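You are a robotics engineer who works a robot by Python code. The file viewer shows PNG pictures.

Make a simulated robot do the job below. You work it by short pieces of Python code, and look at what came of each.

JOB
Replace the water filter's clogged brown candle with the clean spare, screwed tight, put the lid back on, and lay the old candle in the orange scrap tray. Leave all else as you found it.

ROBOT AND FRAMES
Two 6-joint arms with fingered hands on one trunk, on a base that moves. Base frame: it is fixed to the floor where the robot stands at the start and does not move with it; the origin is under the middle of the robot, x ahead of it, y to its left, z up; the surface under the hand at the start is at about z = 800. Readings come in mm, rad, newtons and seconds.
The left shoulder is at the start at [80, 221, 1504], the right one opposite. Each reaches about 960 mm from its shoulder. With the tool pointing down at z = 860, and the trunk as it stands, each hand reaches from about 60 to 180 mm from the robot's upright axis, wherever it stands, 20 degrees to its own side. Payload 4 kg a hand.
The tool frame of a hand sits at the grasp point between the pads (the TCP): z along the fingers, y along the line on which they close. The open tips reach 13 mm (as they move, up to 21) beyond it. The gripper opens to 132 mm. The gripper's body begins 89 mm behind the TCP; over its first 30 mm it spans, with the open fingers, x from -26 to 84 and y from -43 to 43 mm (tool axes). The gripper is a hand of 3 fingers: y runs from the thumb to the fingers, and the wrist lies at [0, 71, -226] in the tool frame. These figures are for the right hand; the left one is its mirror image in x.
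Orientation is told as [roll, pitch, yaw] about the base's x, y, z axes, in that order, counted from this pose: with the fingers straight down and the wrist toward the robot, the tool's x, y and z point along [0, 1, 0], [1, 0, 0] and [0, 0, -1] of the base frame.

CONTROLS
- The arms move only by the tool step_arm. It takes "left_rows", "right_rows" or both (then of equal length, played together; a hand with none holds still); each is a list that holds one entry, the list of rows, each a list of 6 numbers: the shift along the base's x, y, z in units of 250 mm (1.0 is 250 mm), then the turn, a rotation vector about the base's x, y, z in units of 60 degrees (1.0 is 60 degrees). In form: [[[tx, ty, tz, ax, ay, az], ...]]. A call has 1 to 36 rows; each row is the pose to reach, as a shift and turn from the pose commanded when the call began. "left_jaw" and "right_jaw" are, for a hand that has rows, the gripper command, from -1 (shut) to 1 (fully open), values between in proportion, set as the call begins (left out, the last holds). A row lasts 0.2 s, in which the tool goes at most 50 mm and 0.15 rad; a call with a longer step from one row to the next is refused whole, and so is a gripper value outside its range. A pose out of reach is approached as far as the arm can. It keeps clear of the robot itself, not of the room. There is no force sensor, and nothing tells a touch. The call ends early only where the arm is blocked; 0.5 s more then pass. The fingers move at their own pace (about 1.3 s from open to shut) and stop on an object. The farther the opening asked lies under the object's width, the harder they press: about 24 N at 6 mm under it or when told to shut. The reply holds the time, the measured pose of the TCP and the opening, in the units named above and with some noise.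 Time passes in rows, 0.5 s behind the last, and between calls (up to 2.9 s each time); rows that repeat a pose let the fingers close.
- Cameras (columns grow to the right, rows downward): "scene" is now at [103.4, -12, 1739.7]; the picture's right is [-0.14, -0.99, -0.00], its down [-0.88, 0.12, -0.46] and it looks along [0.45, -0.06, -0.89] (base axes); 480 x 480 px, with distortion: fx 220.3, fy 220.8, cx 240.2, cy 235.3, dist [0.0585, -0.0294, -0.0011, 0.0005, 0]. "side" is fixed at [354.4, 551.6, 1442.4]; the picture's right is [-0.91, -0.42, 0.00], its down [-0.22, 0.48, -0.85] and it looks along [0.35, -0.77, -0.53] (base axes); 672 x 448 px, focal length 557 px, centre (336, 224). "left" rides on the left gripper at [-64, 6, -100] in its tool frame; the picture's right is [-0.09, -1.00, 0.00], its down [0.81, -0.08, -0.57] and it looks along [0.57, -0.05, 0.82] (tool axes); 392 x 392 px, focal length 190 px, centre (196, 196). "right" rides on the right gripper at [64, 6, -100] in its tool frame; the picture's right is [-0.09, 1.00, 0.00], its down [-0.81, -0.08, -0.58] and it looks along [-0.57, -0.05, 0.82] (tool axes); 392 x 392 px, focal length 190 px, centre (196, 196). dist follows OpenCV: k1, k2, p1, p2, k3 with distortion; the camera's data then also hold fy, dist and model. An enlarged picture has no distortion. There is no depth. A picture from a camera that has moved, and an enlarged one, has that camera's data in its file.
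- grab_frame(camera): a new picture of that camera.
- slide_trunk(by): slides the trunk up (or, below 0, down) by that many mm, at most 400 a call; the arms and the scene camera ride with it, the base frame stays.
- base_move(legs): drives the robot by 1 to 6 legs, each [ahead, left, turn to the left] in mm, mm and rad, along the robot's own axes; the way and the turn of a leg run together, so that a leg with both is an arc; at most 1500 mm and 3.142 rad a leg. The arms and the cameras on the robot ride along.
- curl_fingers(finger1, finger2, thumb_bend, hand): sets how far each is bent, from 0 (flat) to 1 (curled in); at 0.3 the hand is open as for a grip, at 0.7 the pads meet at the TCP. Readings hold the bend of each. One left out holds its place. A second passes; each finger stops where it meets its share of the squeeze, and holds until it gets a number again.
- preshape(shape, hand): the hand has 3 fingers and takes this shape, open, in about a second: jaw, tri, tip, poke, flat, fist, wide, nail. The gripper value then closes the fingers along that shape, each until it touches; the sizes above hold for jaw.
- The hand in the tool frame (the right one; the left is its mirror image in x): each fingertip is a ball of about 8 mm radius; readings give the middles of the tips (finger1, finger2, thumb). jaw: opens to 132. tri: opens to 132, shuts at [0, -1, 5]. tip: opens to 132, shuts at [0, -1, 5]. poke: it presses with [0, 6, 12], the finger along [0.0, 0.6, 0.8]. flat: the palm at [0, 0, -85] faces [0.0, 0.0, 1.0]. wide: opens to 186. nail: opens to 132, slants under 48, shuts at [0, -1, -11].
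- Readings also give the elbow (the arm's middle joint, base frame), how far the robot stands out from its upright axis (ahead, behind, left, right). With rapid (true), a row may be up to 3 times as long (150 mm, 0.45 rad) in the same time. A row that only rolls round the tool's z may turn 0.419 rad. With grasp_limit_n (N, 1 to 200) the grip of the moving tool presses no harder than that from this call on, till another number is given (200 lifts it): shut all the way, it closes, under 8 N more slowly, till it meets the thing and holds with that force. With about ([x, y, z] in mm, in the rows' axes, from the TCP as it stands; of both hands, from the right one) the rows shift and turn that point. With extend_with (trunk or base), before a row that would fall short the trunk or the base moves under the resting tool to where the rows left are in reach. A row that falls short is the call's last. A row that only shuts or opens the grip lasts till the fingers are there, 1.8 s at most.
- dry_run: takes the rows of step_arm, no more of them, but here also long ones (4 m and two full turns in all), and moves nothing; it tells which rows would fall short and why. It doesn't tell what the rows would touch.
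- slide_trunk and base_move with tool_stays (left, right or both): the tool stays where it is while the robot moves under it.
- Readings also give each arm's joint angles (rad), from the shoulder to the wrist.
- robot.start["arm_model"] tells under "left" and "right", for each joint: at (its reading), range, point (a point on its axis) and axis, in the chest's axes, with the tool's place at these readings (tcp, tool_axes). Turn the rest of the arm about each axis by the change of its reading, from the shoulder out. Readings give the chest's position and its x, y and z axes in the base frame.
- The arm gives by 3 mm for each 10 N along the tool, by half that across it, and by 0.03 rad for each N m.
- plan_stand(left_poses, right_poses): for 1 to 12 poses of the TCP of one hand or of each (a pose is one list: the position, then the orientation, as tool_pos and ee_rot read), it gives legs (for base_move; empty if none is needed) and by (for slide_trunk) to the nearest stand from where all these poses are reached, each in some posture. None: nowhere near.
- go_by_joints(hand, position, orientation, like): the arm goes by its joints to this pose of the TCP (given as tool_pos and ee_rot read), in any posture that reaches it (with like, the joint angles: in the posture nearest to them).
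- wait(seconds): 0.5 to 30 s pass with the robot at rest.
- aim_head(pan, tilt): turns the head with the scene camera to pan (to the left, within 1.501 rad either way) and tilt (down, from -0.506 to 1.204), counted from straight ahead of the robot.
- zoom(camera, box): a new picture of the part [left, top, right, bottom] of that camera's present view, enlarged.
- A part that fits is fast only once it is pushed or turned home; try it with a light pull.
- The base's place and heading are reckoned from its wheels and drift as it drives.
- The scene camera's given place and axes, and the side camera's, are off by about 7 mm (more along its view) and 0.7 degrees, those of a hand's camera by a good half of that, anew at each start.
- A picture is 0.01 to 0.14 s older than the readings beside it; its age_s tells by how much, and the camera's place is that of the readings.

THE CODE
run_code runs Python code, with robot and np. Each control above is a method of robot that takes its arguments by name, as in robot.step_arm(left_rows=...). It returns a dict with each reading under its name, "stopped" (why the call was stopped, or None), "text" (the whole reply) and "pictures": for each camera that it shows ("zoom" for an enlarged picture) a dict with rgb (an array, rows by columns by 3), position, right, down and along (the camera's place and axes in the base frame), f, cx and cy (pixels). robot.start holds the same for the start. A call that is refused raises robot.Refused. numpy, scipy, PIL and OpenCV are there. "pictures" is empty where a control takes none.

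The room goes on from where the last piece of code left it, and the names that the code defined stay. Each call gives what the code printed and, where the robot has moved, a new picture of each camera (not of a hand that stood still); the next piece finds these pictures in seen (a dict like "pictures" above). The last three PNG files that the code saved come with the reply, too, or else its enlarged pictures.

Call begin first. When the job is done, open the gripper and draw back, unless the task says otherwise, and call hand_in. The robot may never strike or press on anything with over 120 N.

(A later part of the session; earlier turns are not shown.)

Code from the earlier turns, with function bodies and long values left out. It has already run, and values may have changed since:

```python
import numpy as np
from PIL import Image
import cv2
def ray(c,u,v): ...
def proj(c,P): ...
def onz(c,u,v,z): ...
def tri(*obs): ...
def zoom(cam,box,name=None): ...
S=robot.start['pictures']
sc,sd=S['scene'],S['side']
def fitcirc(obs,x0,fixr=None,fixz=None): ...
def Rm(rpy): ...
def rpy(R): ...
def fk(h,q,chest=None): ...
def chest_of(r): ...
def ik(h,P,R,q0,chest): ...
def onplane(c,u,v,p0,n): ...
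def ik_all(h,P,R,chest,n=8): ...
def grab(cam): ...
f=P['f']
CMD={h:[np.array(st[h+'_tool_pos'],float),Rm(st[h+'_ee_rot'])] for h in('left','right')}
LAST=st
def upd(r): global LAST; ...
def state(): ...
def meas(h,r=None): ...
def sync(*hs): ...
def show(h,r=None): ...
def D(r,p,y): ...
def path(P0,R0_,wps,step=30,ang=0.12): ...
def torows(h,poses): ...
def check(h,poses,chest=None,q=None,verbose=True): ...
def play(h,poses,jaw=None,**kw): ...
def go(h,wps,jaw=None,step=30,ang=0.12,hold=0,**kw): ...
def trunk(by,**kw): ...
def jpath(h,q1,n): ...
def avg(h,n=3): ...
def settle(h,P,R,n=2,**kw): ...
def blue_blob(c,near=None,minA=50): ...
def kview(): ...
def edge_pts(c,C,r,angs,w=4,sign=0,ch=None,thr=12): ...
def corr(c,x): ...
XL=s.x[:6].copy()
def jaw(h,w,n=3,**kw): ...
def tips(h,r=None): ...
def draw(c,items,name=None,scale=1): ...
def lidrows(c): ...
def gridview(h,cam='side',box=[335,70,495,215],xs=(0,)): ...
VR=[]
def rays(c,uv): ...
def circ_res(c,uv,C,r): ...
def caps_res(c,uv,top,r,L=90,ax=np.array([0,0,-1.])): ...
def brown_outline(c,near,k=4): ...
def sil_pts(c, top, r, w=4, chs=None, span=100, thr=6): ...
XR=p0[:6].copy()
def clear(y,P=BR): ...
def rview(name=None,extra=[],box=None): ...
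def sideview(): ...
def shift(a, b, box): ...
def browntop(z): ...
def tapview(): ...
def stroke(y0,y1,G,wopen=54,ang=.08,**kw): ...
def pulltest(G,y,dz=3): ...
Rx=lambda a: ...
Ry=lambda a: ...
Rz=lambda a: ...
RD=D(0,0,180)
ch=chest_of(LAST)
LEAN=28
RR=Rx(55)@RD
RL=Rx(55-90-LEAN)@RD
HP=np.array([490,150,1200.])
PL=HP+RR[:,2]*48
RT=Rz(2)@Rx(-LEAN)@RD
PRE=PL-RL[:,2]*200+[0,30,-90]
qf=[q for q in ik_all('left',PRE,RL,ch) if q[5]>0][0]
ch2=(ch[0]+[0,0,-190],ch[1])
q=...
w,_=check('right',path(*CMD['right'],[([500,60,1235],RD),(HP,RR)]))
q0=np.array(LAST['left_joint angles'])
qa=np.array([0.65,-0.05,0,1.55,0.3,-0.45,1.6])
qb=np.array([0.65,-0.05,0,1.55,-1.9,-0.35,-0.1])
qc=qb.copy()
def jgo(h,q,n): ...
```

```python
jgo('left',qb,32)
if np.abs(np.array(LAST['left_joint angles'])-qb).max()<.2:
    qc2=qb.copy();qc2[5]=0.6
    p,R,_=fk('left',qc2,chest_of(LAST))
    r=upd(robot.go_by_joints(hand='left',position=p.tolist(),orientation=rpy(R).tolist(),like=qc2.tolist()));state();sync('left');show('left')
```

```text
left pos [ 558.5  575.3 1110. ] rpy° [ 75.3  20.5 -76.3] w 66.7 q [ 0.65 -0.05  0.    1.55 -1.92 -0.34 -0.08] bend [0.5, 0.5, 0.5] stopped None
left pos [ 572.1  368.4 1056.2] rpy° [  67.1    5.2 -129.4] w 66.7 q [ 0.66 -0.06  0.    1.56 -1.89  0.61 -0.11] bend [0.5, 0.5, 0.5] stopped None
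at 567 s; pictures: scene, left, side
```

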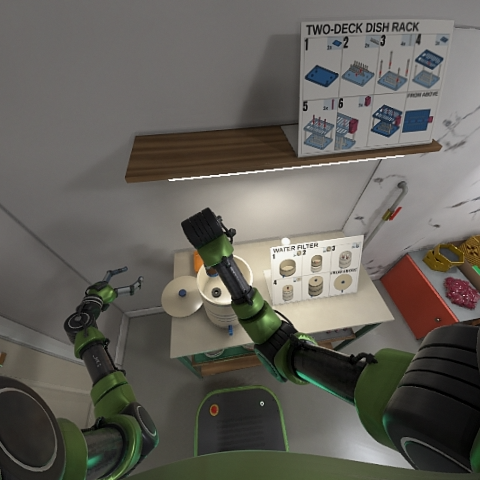

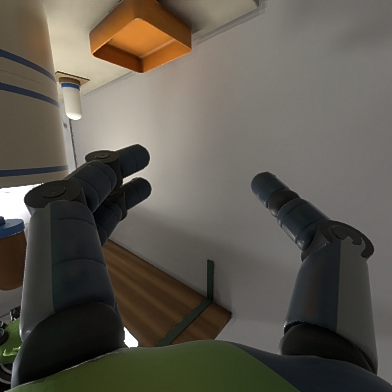

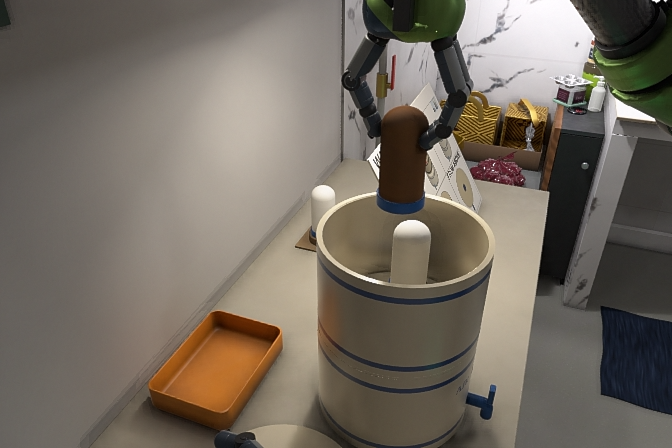

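```python
ps=path(*CMD['left'],[([530,370,1120],Rx(-70)@RD),([500,340,1172],RL)]);w,_=check('left',ps)
play('left',ps);jaw('left',85,3);state();show('left')
c=corr(grab('left'),XL);uv=proj(c,meas('right')[0]-[0,0,50])[0]
LZ=zoom('left',[uv[0]-55,uv[1]-55,uv[0]+55,uv[1]+55]);p=meas('right')[0]
draw(corr(LZ,XL),[('circ',p,24,'cyan'),('circ',p-[0,0,83],26,'lime'),('circ',p-[0,0,93],6,'red')],'a.png',scale=2)
sync('right')
go('right',[([500,70,1235],Rx(10)@RD),(HP,RR)],step=15,ang=.07);settle('right',HP,RR)
p,R=meas('right');it=[('ball',p,24,'cyan'),('ball',p+R[:,2]*83,26,'lime'),('ball',p+R[:,2]*93,5,'red')]
draw(corr(grab('left'),XL),it,'b.png',scale=2)
```

```text
ik 10 [ 500.  340. 1172.] [ 63.   0. 180.] [ 0.73  0.26  0.    1.56 -1.92  1.64 -0.07] 0.0
left pos [ 500.9  337.9 1173.5] rpy° [ 6.320e+01 -1.000e-01  1.799e+02] w 85.1 q [ 0.74  0.25  0.    1.58 -1.91  1.65 -0.06] bend [0.45, 0.45, 0.44] stopped None
right pos [ 489.2  148.7 1202. ] rpy° [-5.520e+01 -1.000e-01  1.799e+02] w 40.3 q [-0.5   0.06  0.    1.99  0.3  -0.97 -2.28] bend [0.59, 0.6, 0.57] stopped None
right pos [ 489.2  149.8 1198.4] rpy° [-5.500e+01  1.000e-01 -1.797e+02] w 40.4 q [-0.5   0.06  0.    1.98  0.3  -0.97 -2.3 ] bend [0.59, 0.59, 0.57] stopped None
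at 578 s; pictures: scene, right, left, side, a.png, b.png
```

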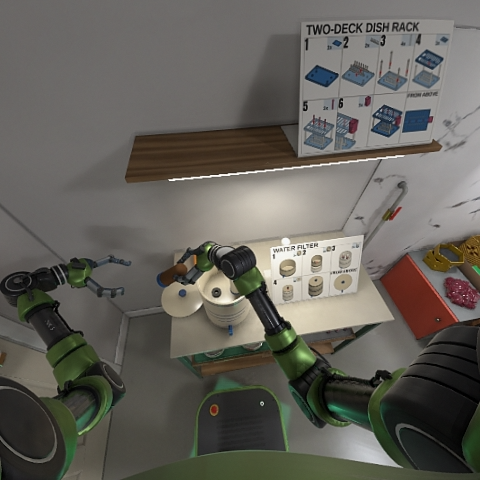

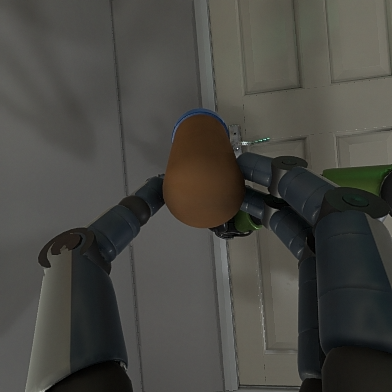

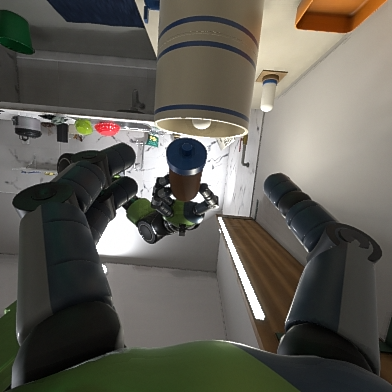

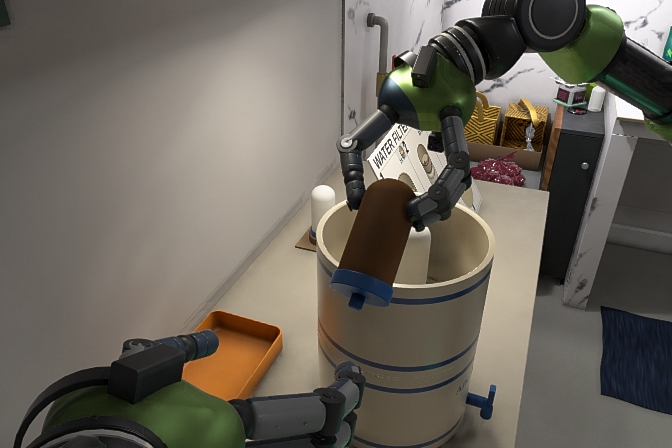

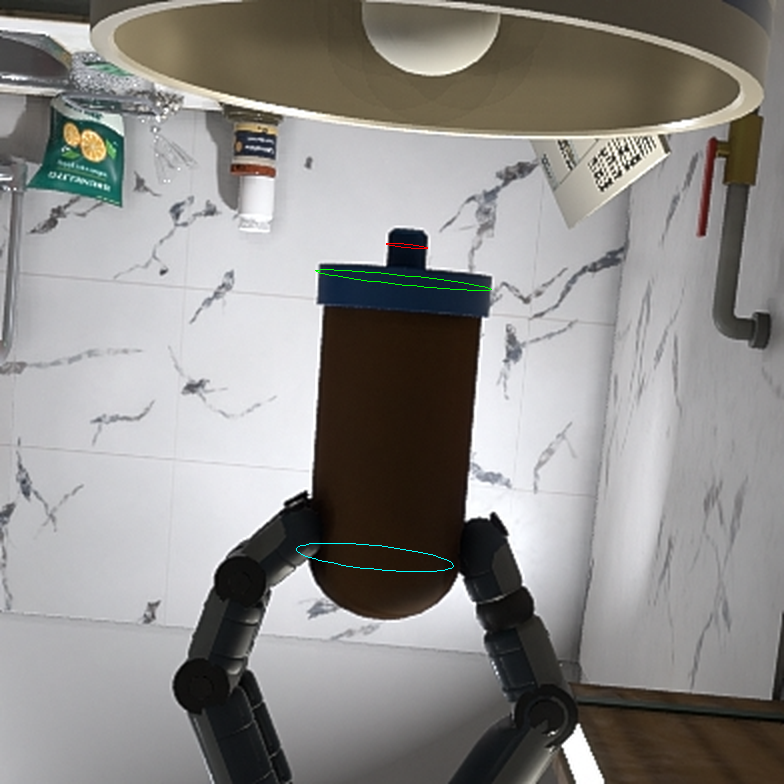

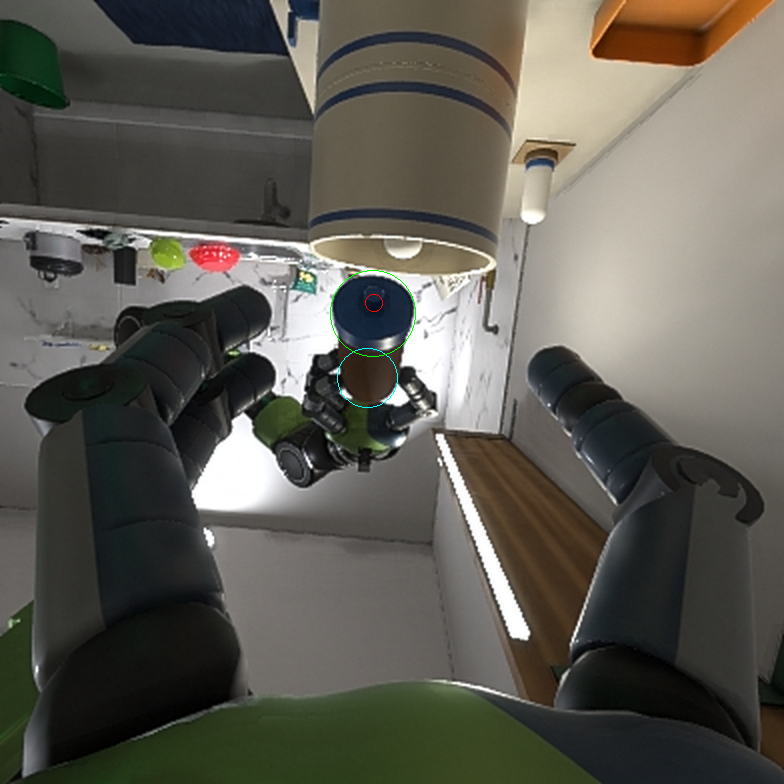

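```python
p,R=avg('right',2)[:2]
PL=p+R[:,2]*48+[0.5,-1,-1.4]-RL[:,2]*3
sync('left');jaw('left',72,3)
go('left',[(PL-RL[:,2]*75+[0,10,-10],RL),(PL-RL[:,2]*40,RL)],step=20)
settle('left',PL-RL[:,2]*30,RL)
A=draw(corr(grab('left'),XL),[('ball',p+R[:,2]*83,26,'lime')]+[('ball',t,7,'red') for t in tips('left')],scale=2)
go('left',[(PL,RL)],step=6);settle('left',PL,RL)
B=draw(corr(grab('left'),XL),[('ball',p+R[:,2]*83,26,'lime')]+[('ball',t,7,'red') for t in tips('left')],scale=2)
Image.fromarray(np.hstack([A,B])).save('a.png')
zoom('scene',[135,225,225,315],'b.png')
```

```text
left pos [ 489.8  227.4 1189.1] rpy° [ 6.310e+01 -1.000e-01  1.798e+02] w 71.3 q [ 0.55  0.06  0.    1.87 -1.97  1.52  0.09] bend [0.48, 0.49, 0.48] stopped None
left pos [ 489.7  217.9 1184.7] rpy° [ 6.320e+01 -1.000e-01  1.799e+02] w 71.3 q [ 0.53  0.05  0.    1.88 -1.98  1.5   0.1 ] bend [0.48, 0.49, 0.48] stopped None
left pos [ 489.3  190.8 1171.1] rpy° [ 6.320e+01 -1.000e-01  1.797e+02] w 71.3 q [ 0.47  0.01  0.    1.88 -2.    1.43  0.09] bend [0.48, 0.49, 0.48] stopped None
left pos [ 490.   191.4 1172.3] rpy° [ 63.2   0.2 179.9] w 71.3 q [ 0.47  0.01  0.    1.88 -1.99  1.43  0.08] bend [0.48, 0.49, 0.48] stopped None
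at 590 s; pictures: scene, left, side, a.png, b.png
```

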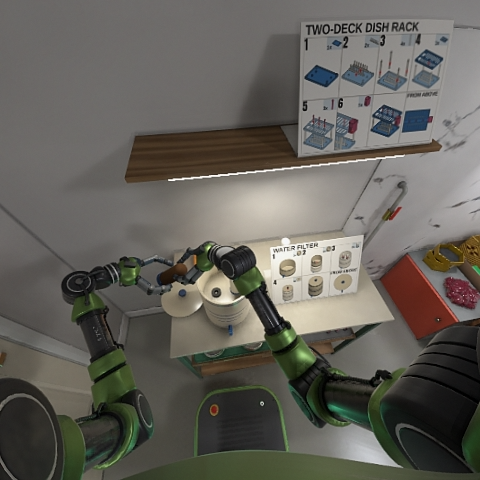

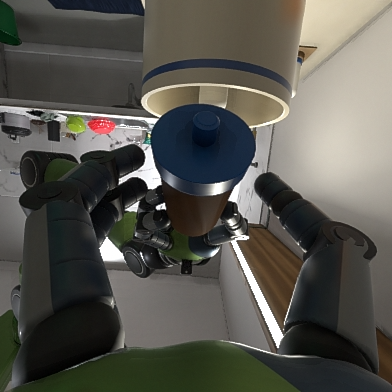

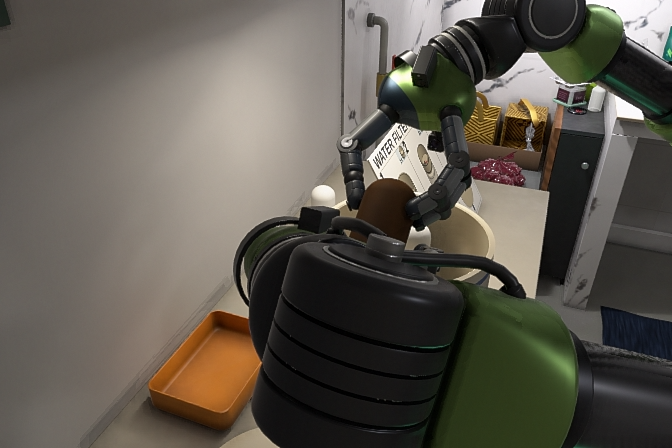

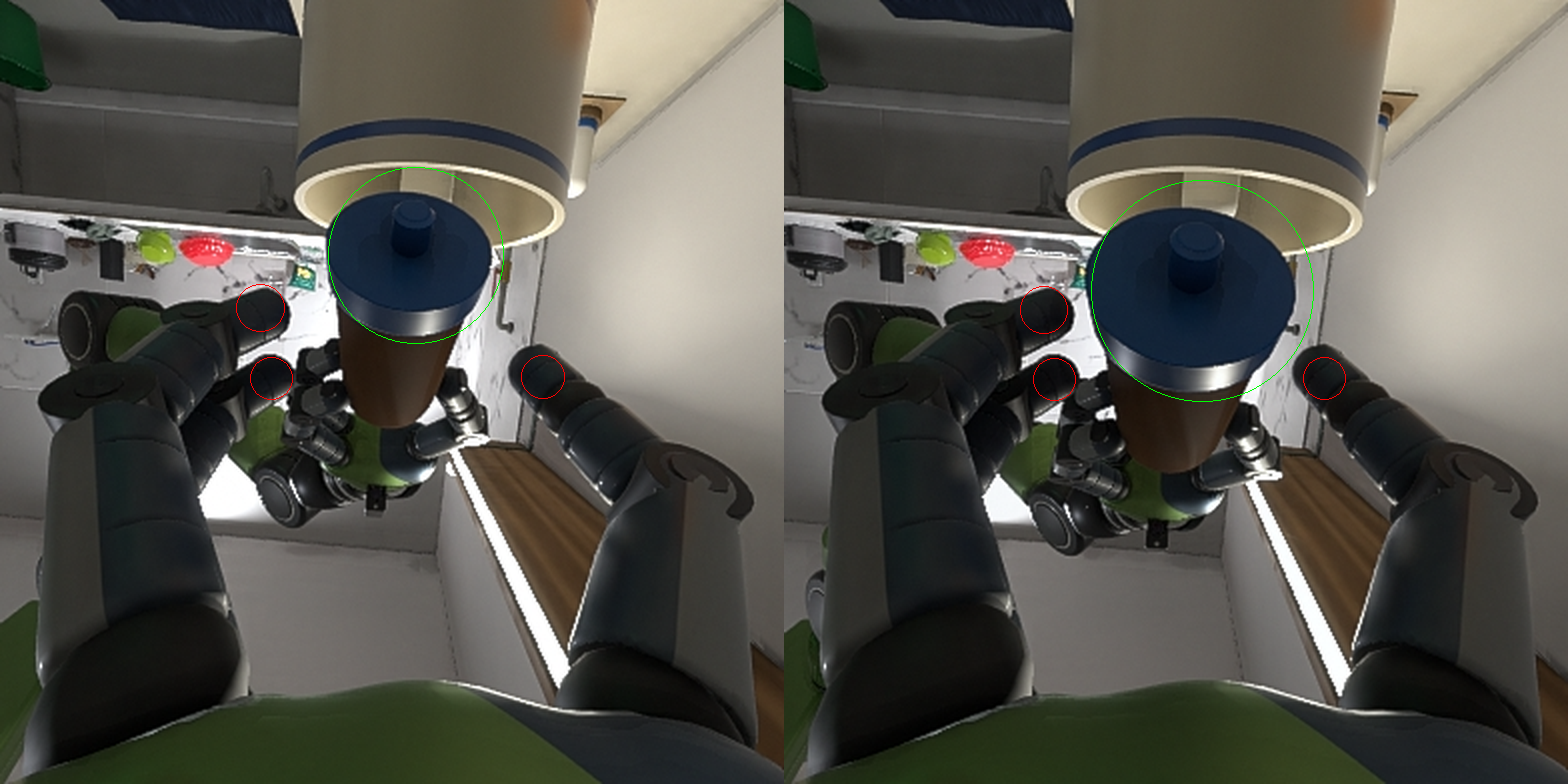

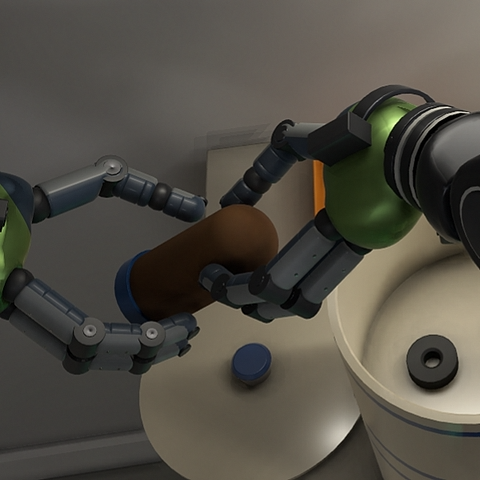

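```python
jaw('left',54,3);r=jaw('left',0,5);show('left');print(r['left_fingertips'])
c1=grab('left')
if 38<r['left_width']<50:
    jaw('right',50,3);jaw('right',64,3);c2=grab('left');show('left')
    p,R=CMD['right']
    go('right',[(p-R[:,2]*70,R)],step=10)
    c3=grab('left');Image.fromarray(np.hstack([c1['rgb'],c2['rgb'],c3['rgb']])).save('a.png')
    zoom('scene',[135,225,225,315],'b.png');show('left')
```

```text
left pos [ 489.9  191.4 1172. ] rpy° [ 63.2   0.2 179.7] w 43.1 q [ 0.47  0.01  0.    1.88 -1.99  1.43  0.08] bend [0.56, 0.57, 0.58] stopped None
[[-12.4, 31.4, 5.1], [12.5, 29.9, 5.2], [-0.2, -26.8, 3.2]]
left pos [ 489.2  191.2 1170.6] rpy° [ 63.2   0.2 179.9] w 43.0 q [ 0.47  0.01  0.    1.88 -1.99  1.43  0.08] bend [0.56, 0.57, 0.58] stopped None
right pos [ 489.6   92.7 1239.3] rpy° [-5.510e+01 -1.000e-01 -1.796e+02] w 63.8 q [-0.36  0.05  0.    2.12  0.42 -1.13 -2.37] bend [0.51, 0.51, 0.5] stopped None
left pos [ 489.2  191.  1170.6] rpy° [ 63.2   0.2 179.9] w 43.0 q [ 0.47  0.01  0.    1.88 -1.99  1.43  0.08] bend [0.56, 0.57, 0.58] stopped None
at 598 s; pictures: scene, right, left, side, a.png, b.png
```

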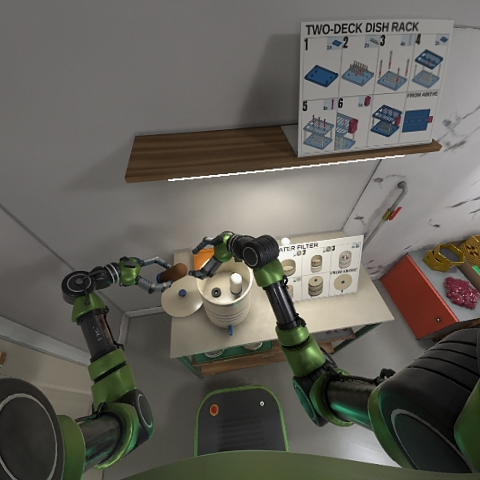

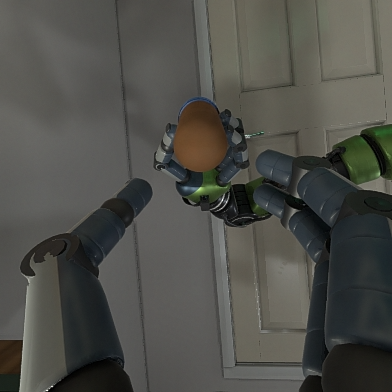

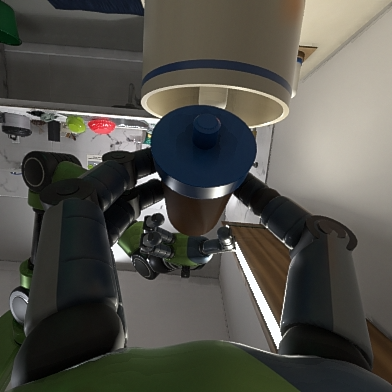

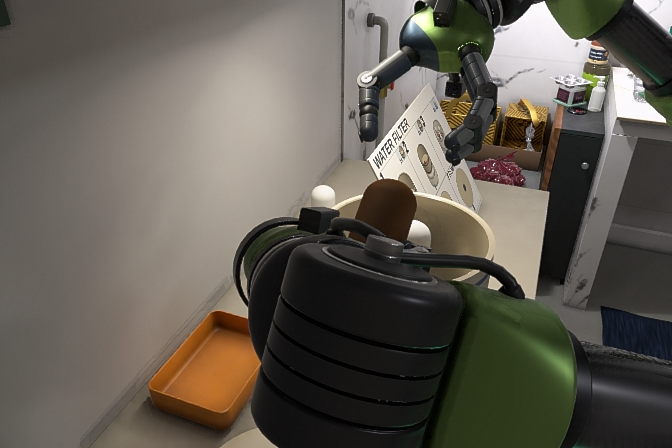

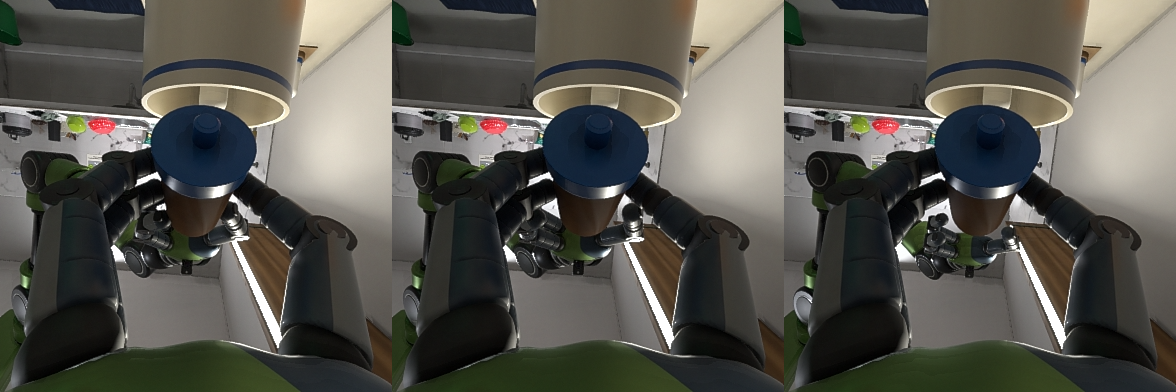

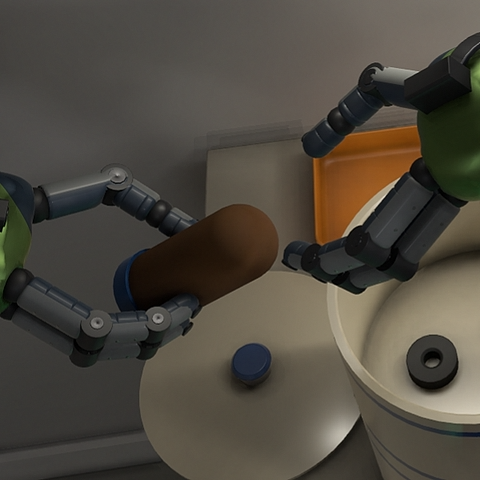

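```python
state();sync()
ps=path(*CMD['right'],[([480,-60,1240],Rx(25)@RD),([440,-330,1200],D(0,0,155))]);w,_=check('right',ps)
if w<1: play('right',ps);show('right')
ps=path(*CMD['left'],[([570,290,1170],RT)],15,.07);w,_=check('left',ps)
if w<1: play('left',ps);show('left')
state();print(LAST['right_elbow'],LAST['left_elbow'])
```

```text
ik 15 [ 440. -330. 1200.] [  0.   0. 155.] [ 0.26  0.02  0.    2.35 -0.12 -1.68 -3.  ] 4.5
  ik 8 [ 570.  290. 1170.] [  28.    0. -178.] [ 0.38  0.27  0.    1.83 -2.55  1.5  -0.02] 0.0
left pos [ 570.7  289.7 1170.1] rpy° [ 2.81e+01 -1.00e-01 -1.78e+02] w 43.0 q [ 0.39  0.27  0.    1.85 -2.54  1.51 -0.02] bend [0.56, 0.57, 0.58] stopped None
[136.1, -199.1, 1206.1] [206.6, 273.4, 1224.3]
at 602 s; pictures: scene, left, side
```

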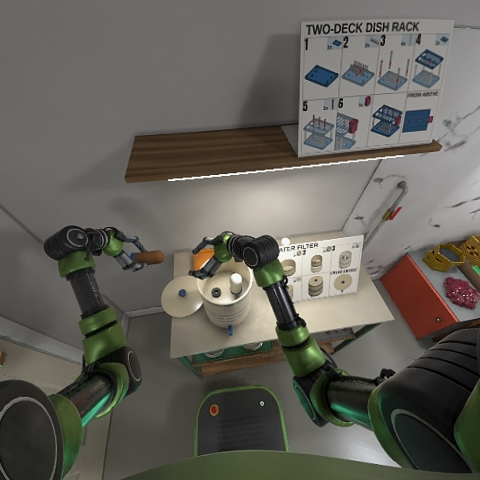

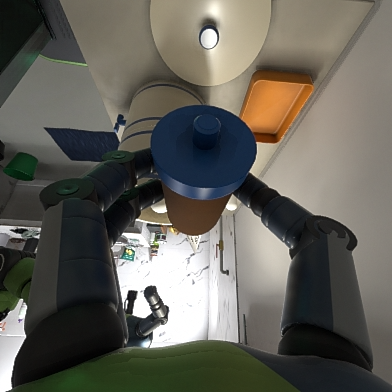

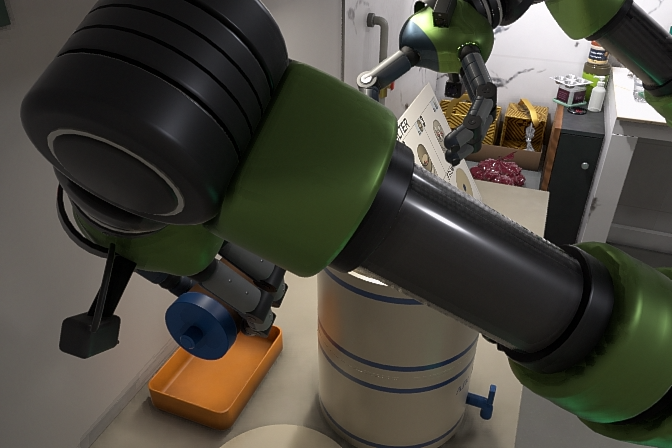

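```python
sync()
ps=path(*CMD['right'],[([480,-60,1240],Rx(25)@RD),([440,-330,1200],D(0,0,140))]);w,_=check('right',ps)
if w<1:
    play('right',ps);show('right');state()
    trunk(-190);show('left');show('right');print(LAST['right_elbow'],LAST['left_elbow'])
```

```text
ik 15 [ 440. -330. 1200.] [ -0.   0. 140.] [ 0.21  0.03  0.    2.35 -0.31 -1.73 -2.81] 0.0
right pos [ 440.2 -331.8 1200. ] rpy° [ -0.2   0.2 140. ] w 63.8 q [ 0.22  0.02  0.    2.36 -0.3  -1.73 -2.81] bend [0.51, 0.51, 0.5] stopped None
trunk [3.5, 1.7, 1391.1] [-641.0, 199.0] None
left pos [572.6 288.9 980.3] rpy° [ 2.81e+01 -1.00e-01 -1.78e+02] w 43.2 q [ 0.39  0.27  0.    1.84 -2.54  1.5  -0.03] bend [0.57, 0.57, 0.58] stopped None
right pos [ 439.1 -331.  1010.3] rpy° [ -0.2   0.2 140.1] w 63.8 q [ 0.22  0.02  0.    2.36 -0.3  -1.72 -2.81] bend [0.51, 0.51, 0.5] stopped None
[121.5, -229.3, 1016.8] [206.2, 273.6, 1035.6]
at 610 s; pictures: scene, right, left, side
```

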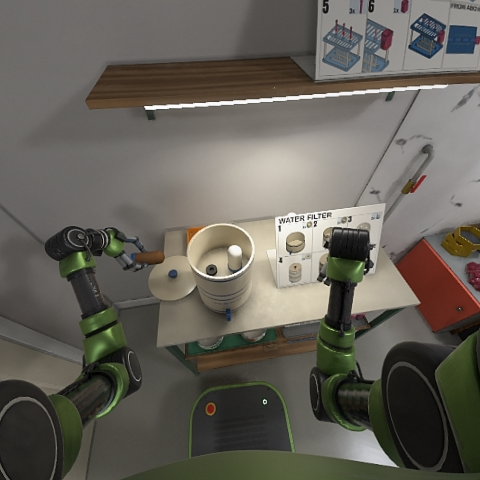

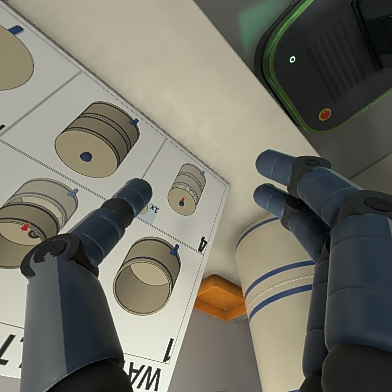

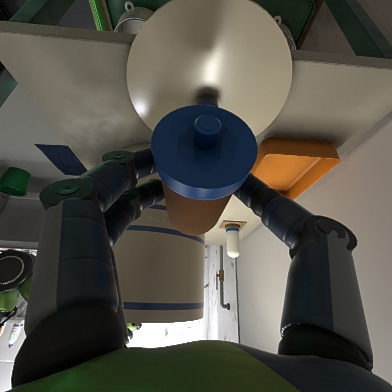

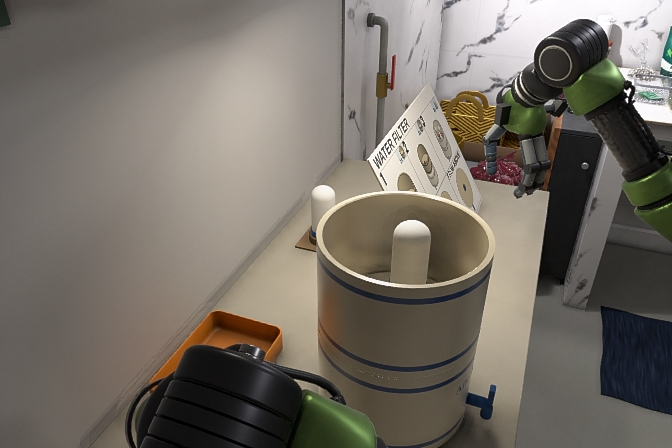

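```python
c0=corr(S['left'],XL);c1=corr(grab('left'),XL)
cr=corr(VR[1][0],XR)
def edge_line_res(c,pts,z,p):
    # p: cx,cy,theta,hx,hy ; distance of back-projected points to the rectangle's outline
    out=[]
    for u,v in pts:
        q=onz(c,u,v,z)[:2]-p[:2];q=np.array([[np.cos(p[2]),np.sin(p[2])],[-np.sin(p[2]),np.cos(p[2])]])@q
        out.append(max(abs(q[0])-p[3],abs(q[1])-p[4]))
    return out
im=np.hstack([cv2.resize(c['rgb'],None,fx=2,fy=2,interpolation=cv2.INTER_CUBIC) for c in (c0,cr)]);Image.fromarray(im).save('a.png')
def orange_pts(c):
    im=cv2.resize(c['rgb'],None,fx=2,fy=2,interpolation=cv2.INTER_CUBIC);h=cv2.cvtColor(im,cv2.COLOR_RGB2HSV)
    m=(h[...,0]>6)&(h[...,0]<22)&(h[...,1]>165)&(h[...,2]>60)
    n,lab,stt,cen=cv2.connectedComponentsWithStats(m.astype(np.uint8));k=1+np.argmax(stt[1:,4])
    cs,_=cv2.findContours((lab==k).astype(np.uint8),cv2.RETR_EXTERNAL,cv2.CHAIN_APPROX_NONE);return (max(cs,key=len)[:,0,:]+.5)/2
for nm,c in (('left0',c0),('right',cr),('side',corr(S['side'],None))):
    pts=orange_pts(c)
    for z in (822,830):
        q=np.array([onz(c,u,v,z)[:2] for u,v in pts[::3]],np.float32);print(nm,z,[np.round(x,1) for x in cv2.minAreaRect(q)],cv2.boxPoints(cv2.minAreaRect(q)).round().tolist())
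```

```text
left0 822 [array([764.4, 113.2]), array([138. , 125.5]), np.float64(3.9)] [[691.0, 171.0], [700.0, 46.0], [837.0, 55.0], [829.0, 181.0]]
left0 830 [array([761.7, 112.6]), array([133.8, 121.7]), np.float64(3.9)] [[691.0, 169.0], [699.0, 47.0], [833.0, 56.0], [824.0, 178.0]]
right 822 [array([779.6,  84.9]), array([109.5, 185.8]), np.float64(2.1)] [[721.0, 176.0], [728.0, -10.0], [838.0, -6.0], [831.0, 180.0]]
right 830 [array([775.1,  82.6]), array([107.5, 182.5]), np.float64(2.1)] [[718.0, 172.0], [725.0, -11.0], [832.0, -7.0], [825.0, 176.0]]
side 822 [array([764.7,  74.8]), array([148.5, 201.5]), np.float64(3.1)] [[685.0, 171.0], [696.0, -30.0], [844.0, -22.0], [833.0, 180.0]]
side 830 [array([759.4,  81. ]), array([146.6, 198.9]), np.float64(3.1)] [[681.0, 176.0], [692.0, -22.0], [838.0, -14.0], [827.0, 184.0]]
at 610 s; pictures: a.png
```

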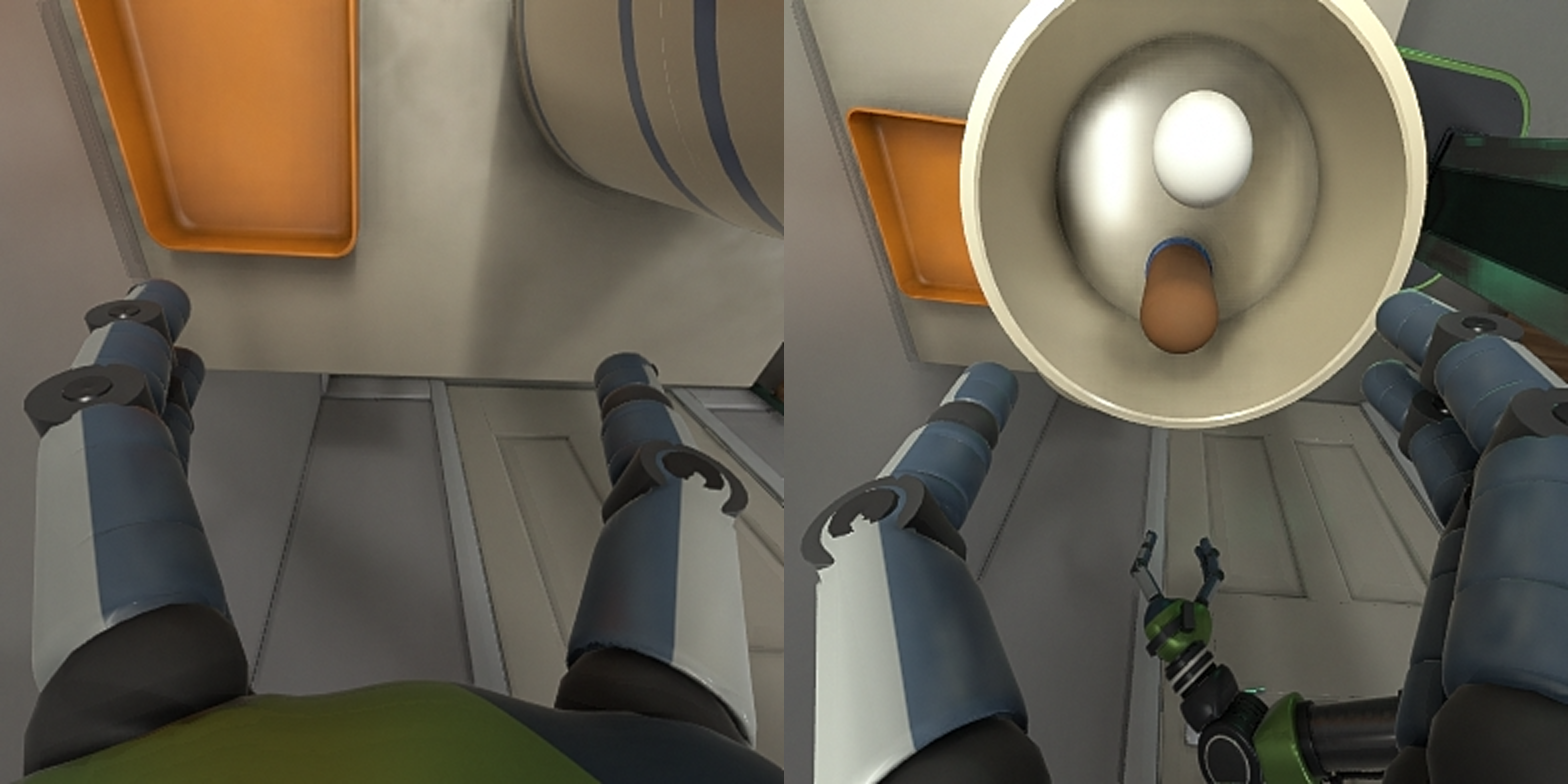

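```python
state();sync();RT=Rz(3)@Rx(-26)@RD
ps=path(*CMD['left'],[([740,230,960],RT),([762,94,900],RT),([762,94,875],RT)],15,.07);w,q=check('left',ps)
print(fk('left',q,chest_of(LAST))[2].round())
if w<1:
    play('left',ps);settle('left',np.array([762,94,875.]),RT)
    zoom('scene',[130,200,260,330],'b.png')
    draw(corr(grab('left'),XL),[('ball',[762,94,828],3,'lime')],'a.png',scale=2)
```

```text
ik 24 [762.  94. 875.] [  26.    0. -177.] [-0.06  0.69  0.    0.84 -2.77  0.8   0.12] 0.0
[[  78.  225. 1495.]
 [  78.  225. 1391.]
 [ 150.  221. 1304.]
 [ 346.  209. 1127.]
 [ 454.  203. 1085.]
 [ 686.  189. 1078.]
 [ 732.  168. 1030.]]
left pos [760.9  93.1 875.7] rpy° [  26.1    0.2 -176.5] w 43.0 q [-0.05  0.66  0.    0.92 -2.78  0.83  0.14] bend [0.57, 0.57, 0.58] stopped None
at 619 s; pictures: scene, left, side, b.png, a.png
```

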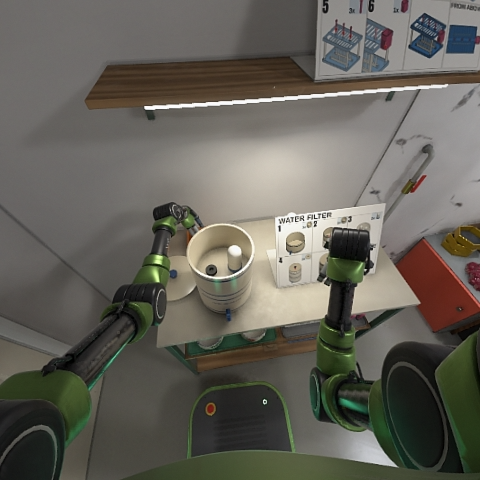

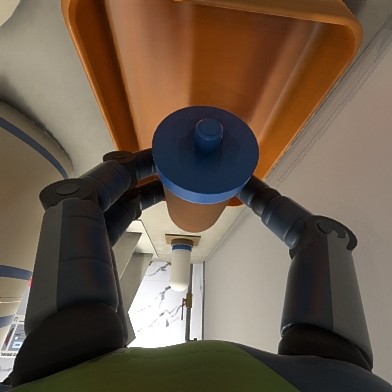

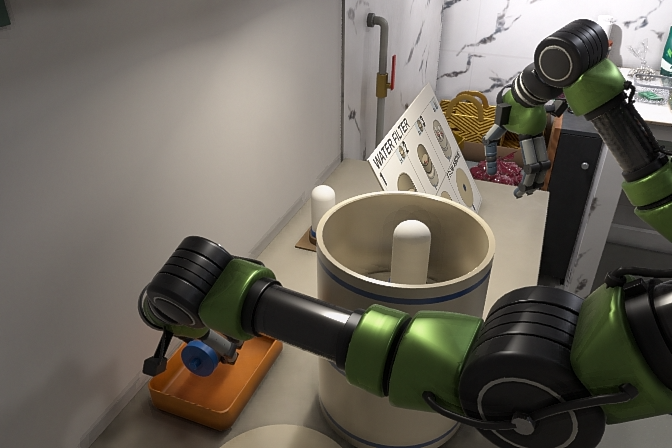

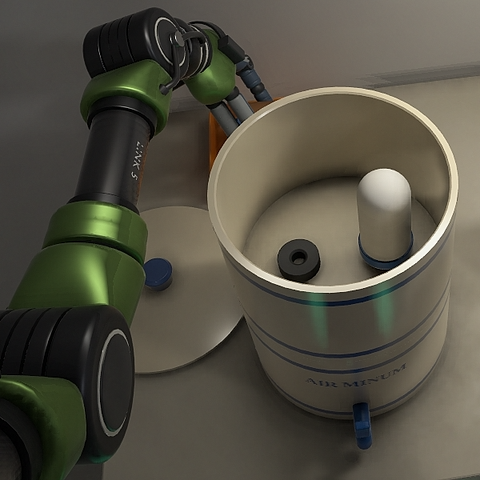

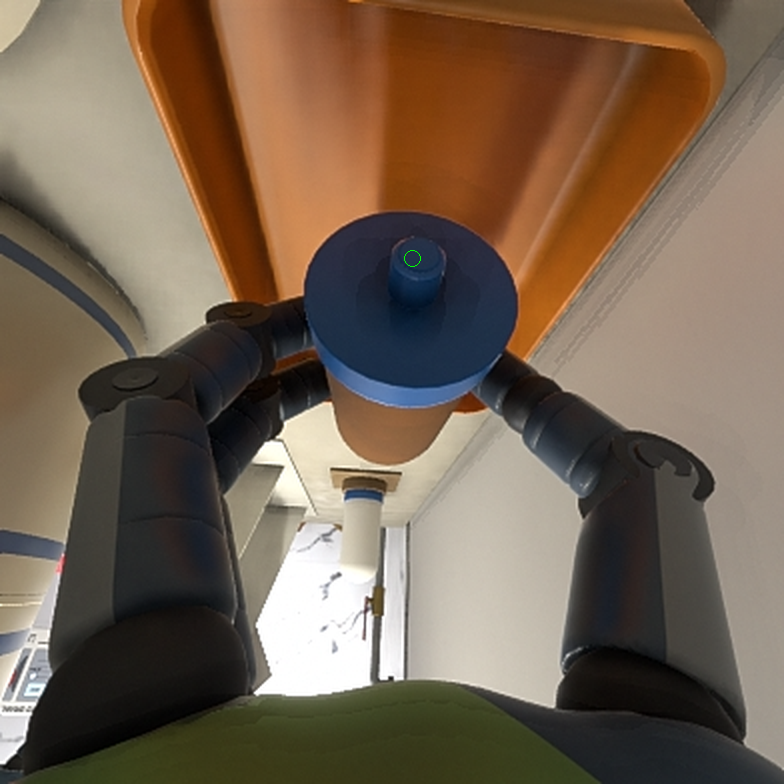

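```python
def collar(c):
    im=cv2.GaussianBlur(c['rgb'].astype(float),(0,0),.8);m=(im[...,2]-im[...,0]>12)
    n,lab,stt,cen=cv2.connectedComponentsWithStats(m[90:210,165:245].astype(np.uint8));k=1+np.argmax(stt[1:,4]);return (cen[k]+[165,90]).round(1)
ims=[]
for z in (850,840,836,833,830,828,826):
    play('left',path(*CMD['left'],[([762,94,z],RT)],4));state()
    c=grab('left');ims.append(c['rgb']);print(z,LAST['left_tool_pos'],LAST['left_width'],collar(c),np.round(LAST['left_joint angles'],2),LAST['stopped'])
    if LAST['left_tool_pos'][2]-z>2.2 and z<838: break
Image.fromarray(np.hstack([ims[0],ims[-2],ims[-1]])).save('a.png')
zoom('side',[130,300,300,440],'b.png')
```

```text
850 [761.1, 94.7, 850.0] 43.0 [204.9 171.5] [-0.05  0.67  0.    0.81 -2.74  0.74  0.09] None
840 [761.2, 95.3, 839.5] 43.0 [204.3 174.2] [-0.05  0.68  0.    0.77 -2.73  0.71  0.07] None
836 [760.2, 95.3, 836.6] 43.0 [203.8 174.5] [-0.05  0.69  0.    0.74 -2.72  0.7   0.06] None
833 [761.0, 95.9, 833.8] 42.7 [202.2 188.5] [-0.05  0.7   0.    0.73 -2.71  0.69  0.04] None
830 [761.8, 94.4, 832.3] 42.7 [202.2 188. ] [-0.05  0.7   0.    0.72 -2.7   0.68  0.04] None
at 628 s; pictures: scene, left, side, a.png, b.png
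```

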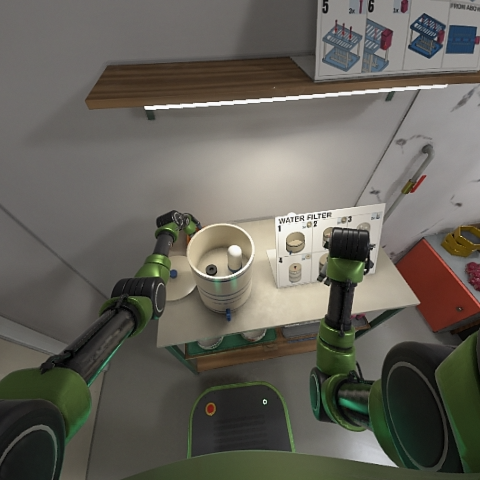

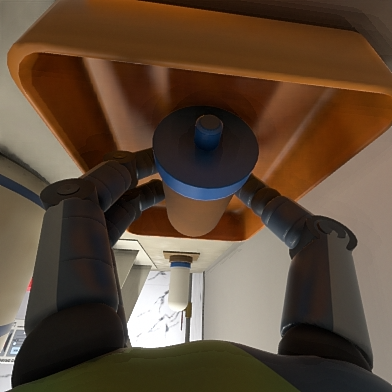

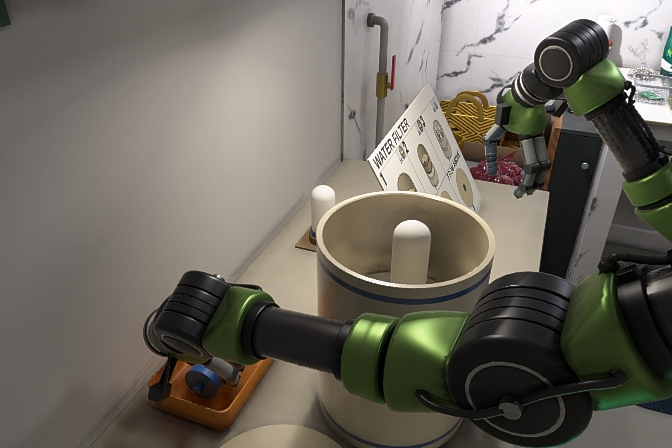

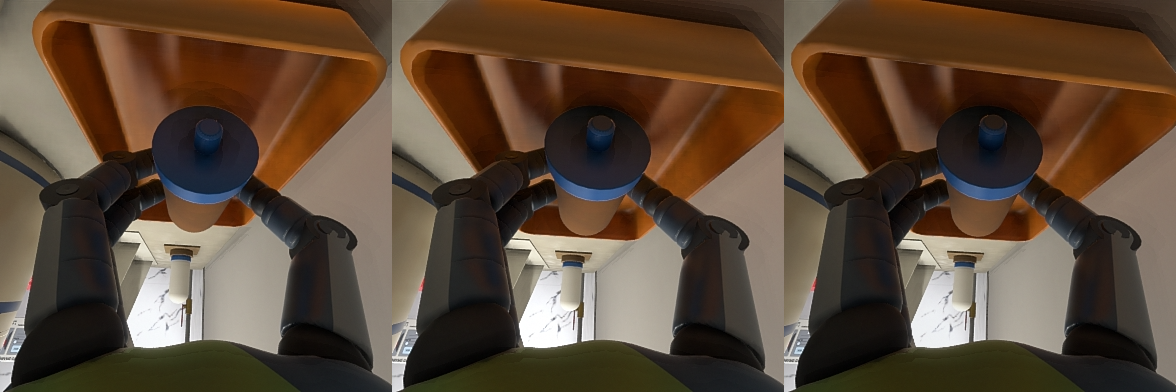

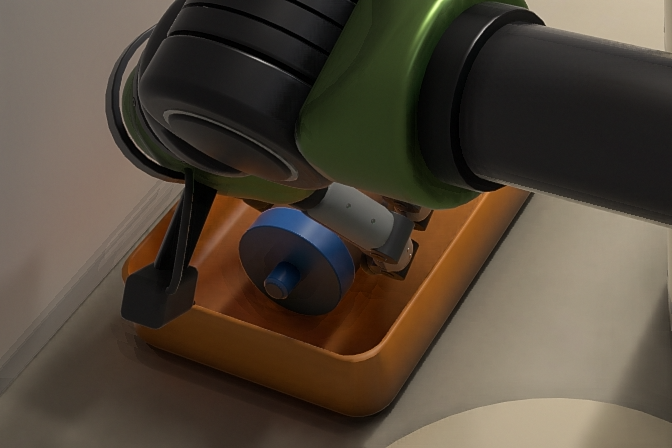

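```python
play('left',path(*CMD['left'],[([762,94,831],RT)],4))
jaw('left',48,3);jaw('left',58,4);c1=grab('left')
go('left',[([762,104,880],RT),([760,130,920],RT)],step=8);c2=grab('left')
ps=path(*CMD['left'],[([740,230,960],RT),([570,330,980],RT)],25);w,q=check('left',ps)
if w<1: play('left',ps);show('left')
Image.fromarray(np.hstack([c1['rgb'],c2['rgb'],grab('left')['rgb']])).save('a.png')
```

```text
left pos [757.6 130.1 922.2] rpy° [ 2.620e+01  1.000e-01 -1.766e+02] w 58.1 q [ 0.01  0.64  0.    1.08 -2.77  0.98  0.13] bend [0.53, 0.52, 0.52] stopped None
  ik 12 [570. 330. 980.] [  26.    0. -177.] [ 0.45  0.3   0.    1.8  -2.55  1.52 -0.08] 0.0
left pos [569.1 332.2 982.2] rpy° [ 2.620e+01  1.000e-01 -1.766e+02] w 58.1 q [ 0.47  0.3   0.    1.81 -2.54  1.52 -0.08] bend [0.53, 0.52, 0.52] stopped None
at 637 s; pictures: scene, left, side, a.png
```

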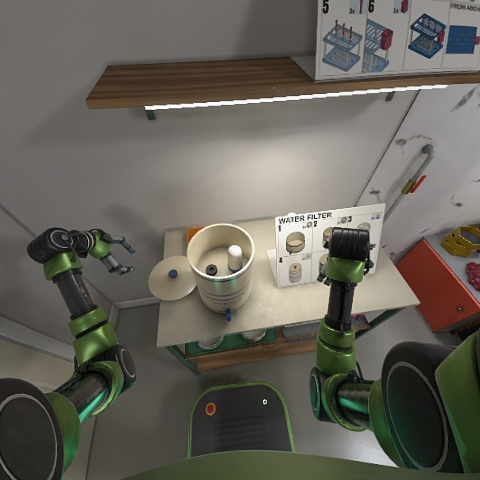

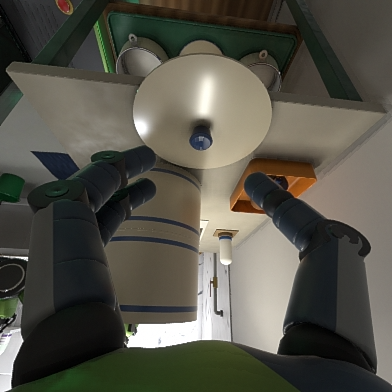

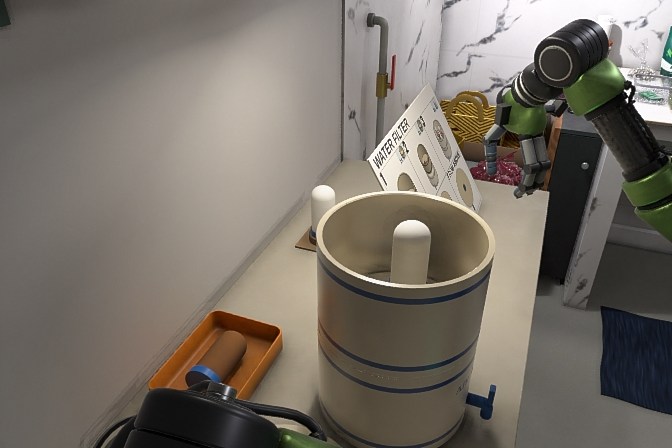

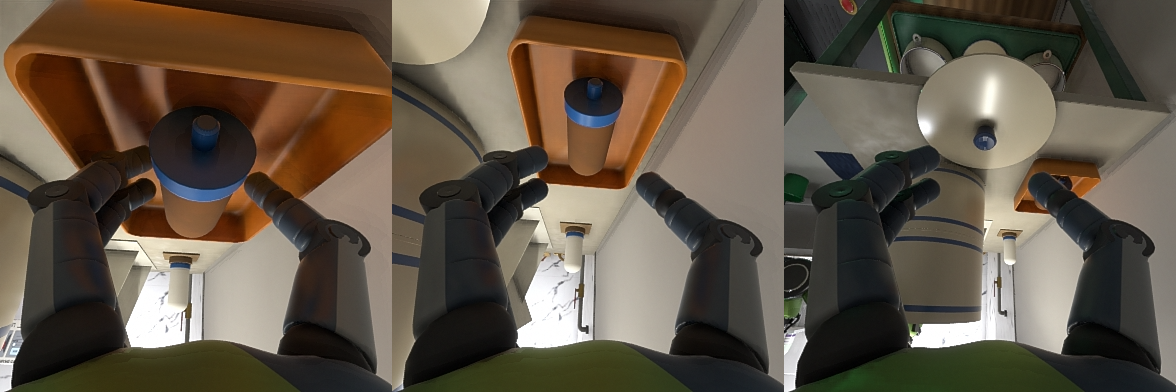

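```python
SC2=grab('scene')
print('shelf front-left',tri((SC2,86,100),(sc,83,92),(f,146,254)),'LED l',tri((SC2,146,108),(sc,140,96),(f,189,259)),'LED r',tri((SC2,446,87),(sc,427,61),(f,438,250)))
print('card TL',tri((SC2,275,217),(sc,265.5,186.5),(sd,367,159),(f,294,345)),'TR',tri((SC2,386,204),(sc,367,172),(f,409,341),(sd,431,84)))
state();trunk(55)
ps=path(*CMD['right'],[([470,-250,1150],D(0,0,145)),([590,-130,1150],D(0,0,150)),([640,-110,1120],D(0,0,150)),([700,-110,1075],D(0,0,150))],20);w,q=check('right',ps)
q=np.array(LAST['right_joint angles'])
for P_,R_ in ps[::3]+[ps[-1]]:
    q,e=ik('right',P_,R_,q,chest_of(LAST));pts=fk('right',q,chest_of(LAST))[2];print(P_.round(),'elbow',pts[3].round(),'fore',pts[4].round(),'wrist',pts[5].round(),q.round(2))
```

```text
shelf front-left (array([ 648.5,  258. , 1446.2]), [0.9, 2.4, 1.5]) LED l (array([ 651.3,  144. , 1427.1]), [1.1, 1.8, 1.9]) LED r (array([ 703.2, -587.6, 1423.4]), [1.8, 2.7, 3.3])
card TL (array([ 638.2, -186.7, 1069.5]), [5.3, 3.3, 2.0, 5.4]) TR (array([ 656.9, -597.8, 1067.6]), [1.2, 5.1, 5.7, 0.6])
trunk [2.5, 0.5, 1441.6] [-696.0, 144.0] None
  ik 6 [ 470. -250. 1150.] [  0.   0. 145.] [-0.03  0.27  0.    2.37 -0.44 -2.01 -2.82] 1.6
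  ik 23 [ 700. -110. 1075.] [  0.   0. 150.] [-0.25  0.66  0.    1.4  -0.46 -1.53 -2.48] 0.0
[ 442. -321. 1077.] elbow [ 137. -230. 1070.] fore [ 236. -248. 1128.] wrist [ 387. -276. 1303.] [ 0.18  0.06  0.    2.36 -0.32 -1.77 -2.81]
[ 456. -285. 1114.] elbow [ 175. -226. 1079.] fore [ 268. -233. 1147.] wrist [ 399. -243. 1339.] [ 0.08  0.16  0.    2.38 -0.38 -1.9  -2.81]
[ 470. -250. 1150.] elbow [ 215. -215. 1092.] fore [ 300. -212. 1170.] wrist [ 411. -209. 1374.] [-0.03  0.27  0.    2.37 -0.44 -2.01 -2.82]
[ 510. -210. 1150.] elbow [ 241. -198. 1104.] fore [ 330. -187. 1177.] wrist [ 451. -171. 1376.] [-0.13  0.35  0.    2.24 -0.47 -1.98 -2.76]
[ 550. -170. 1150.] elbow [ 266. -180. 1119.] fore [ 358. -160. 1186.] wrist [ 490. -133. 1376.] [-0.2   0.43  0.    2.09 -0.49 -1.93 -2.7 ]
[ 590. -130. 1150.] elbow [ 290. -160. 1137.] fore [ 385. -134. 1197.] wrist [ 529.  -95. 1376.] [-0.27  0.52  0.    1.92 -0.5  -1.88 -2.64]
[ 628. -115. 1128.] elbow [ 302. -155. 1146.] fore [ 403. -126. 1194.] wrist [ 566.  -80. 1353.] [-0.28  0.57  0.    1.76 -0.49 -1.77 -2.58]
[ 670. -110. 1098.] elbow [ 317. -154. 1159.] fore [ 424. -125. 1190.] wrist [ 609.  -75. 1323.] [-0.26  0.62  0.    1.56 -0.47 -1.64 -2.52]
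[ 700. -110. 1075.] elbow [ 330. -154. 1171.] fore [ 441. -125. 1189.] wrist [ 639.  -75. 1301.] [-0.25  0.66  0.    1.4  -0.46 -1.53 -2.48]
at 640 s; pictures: scene, right, left, side
```

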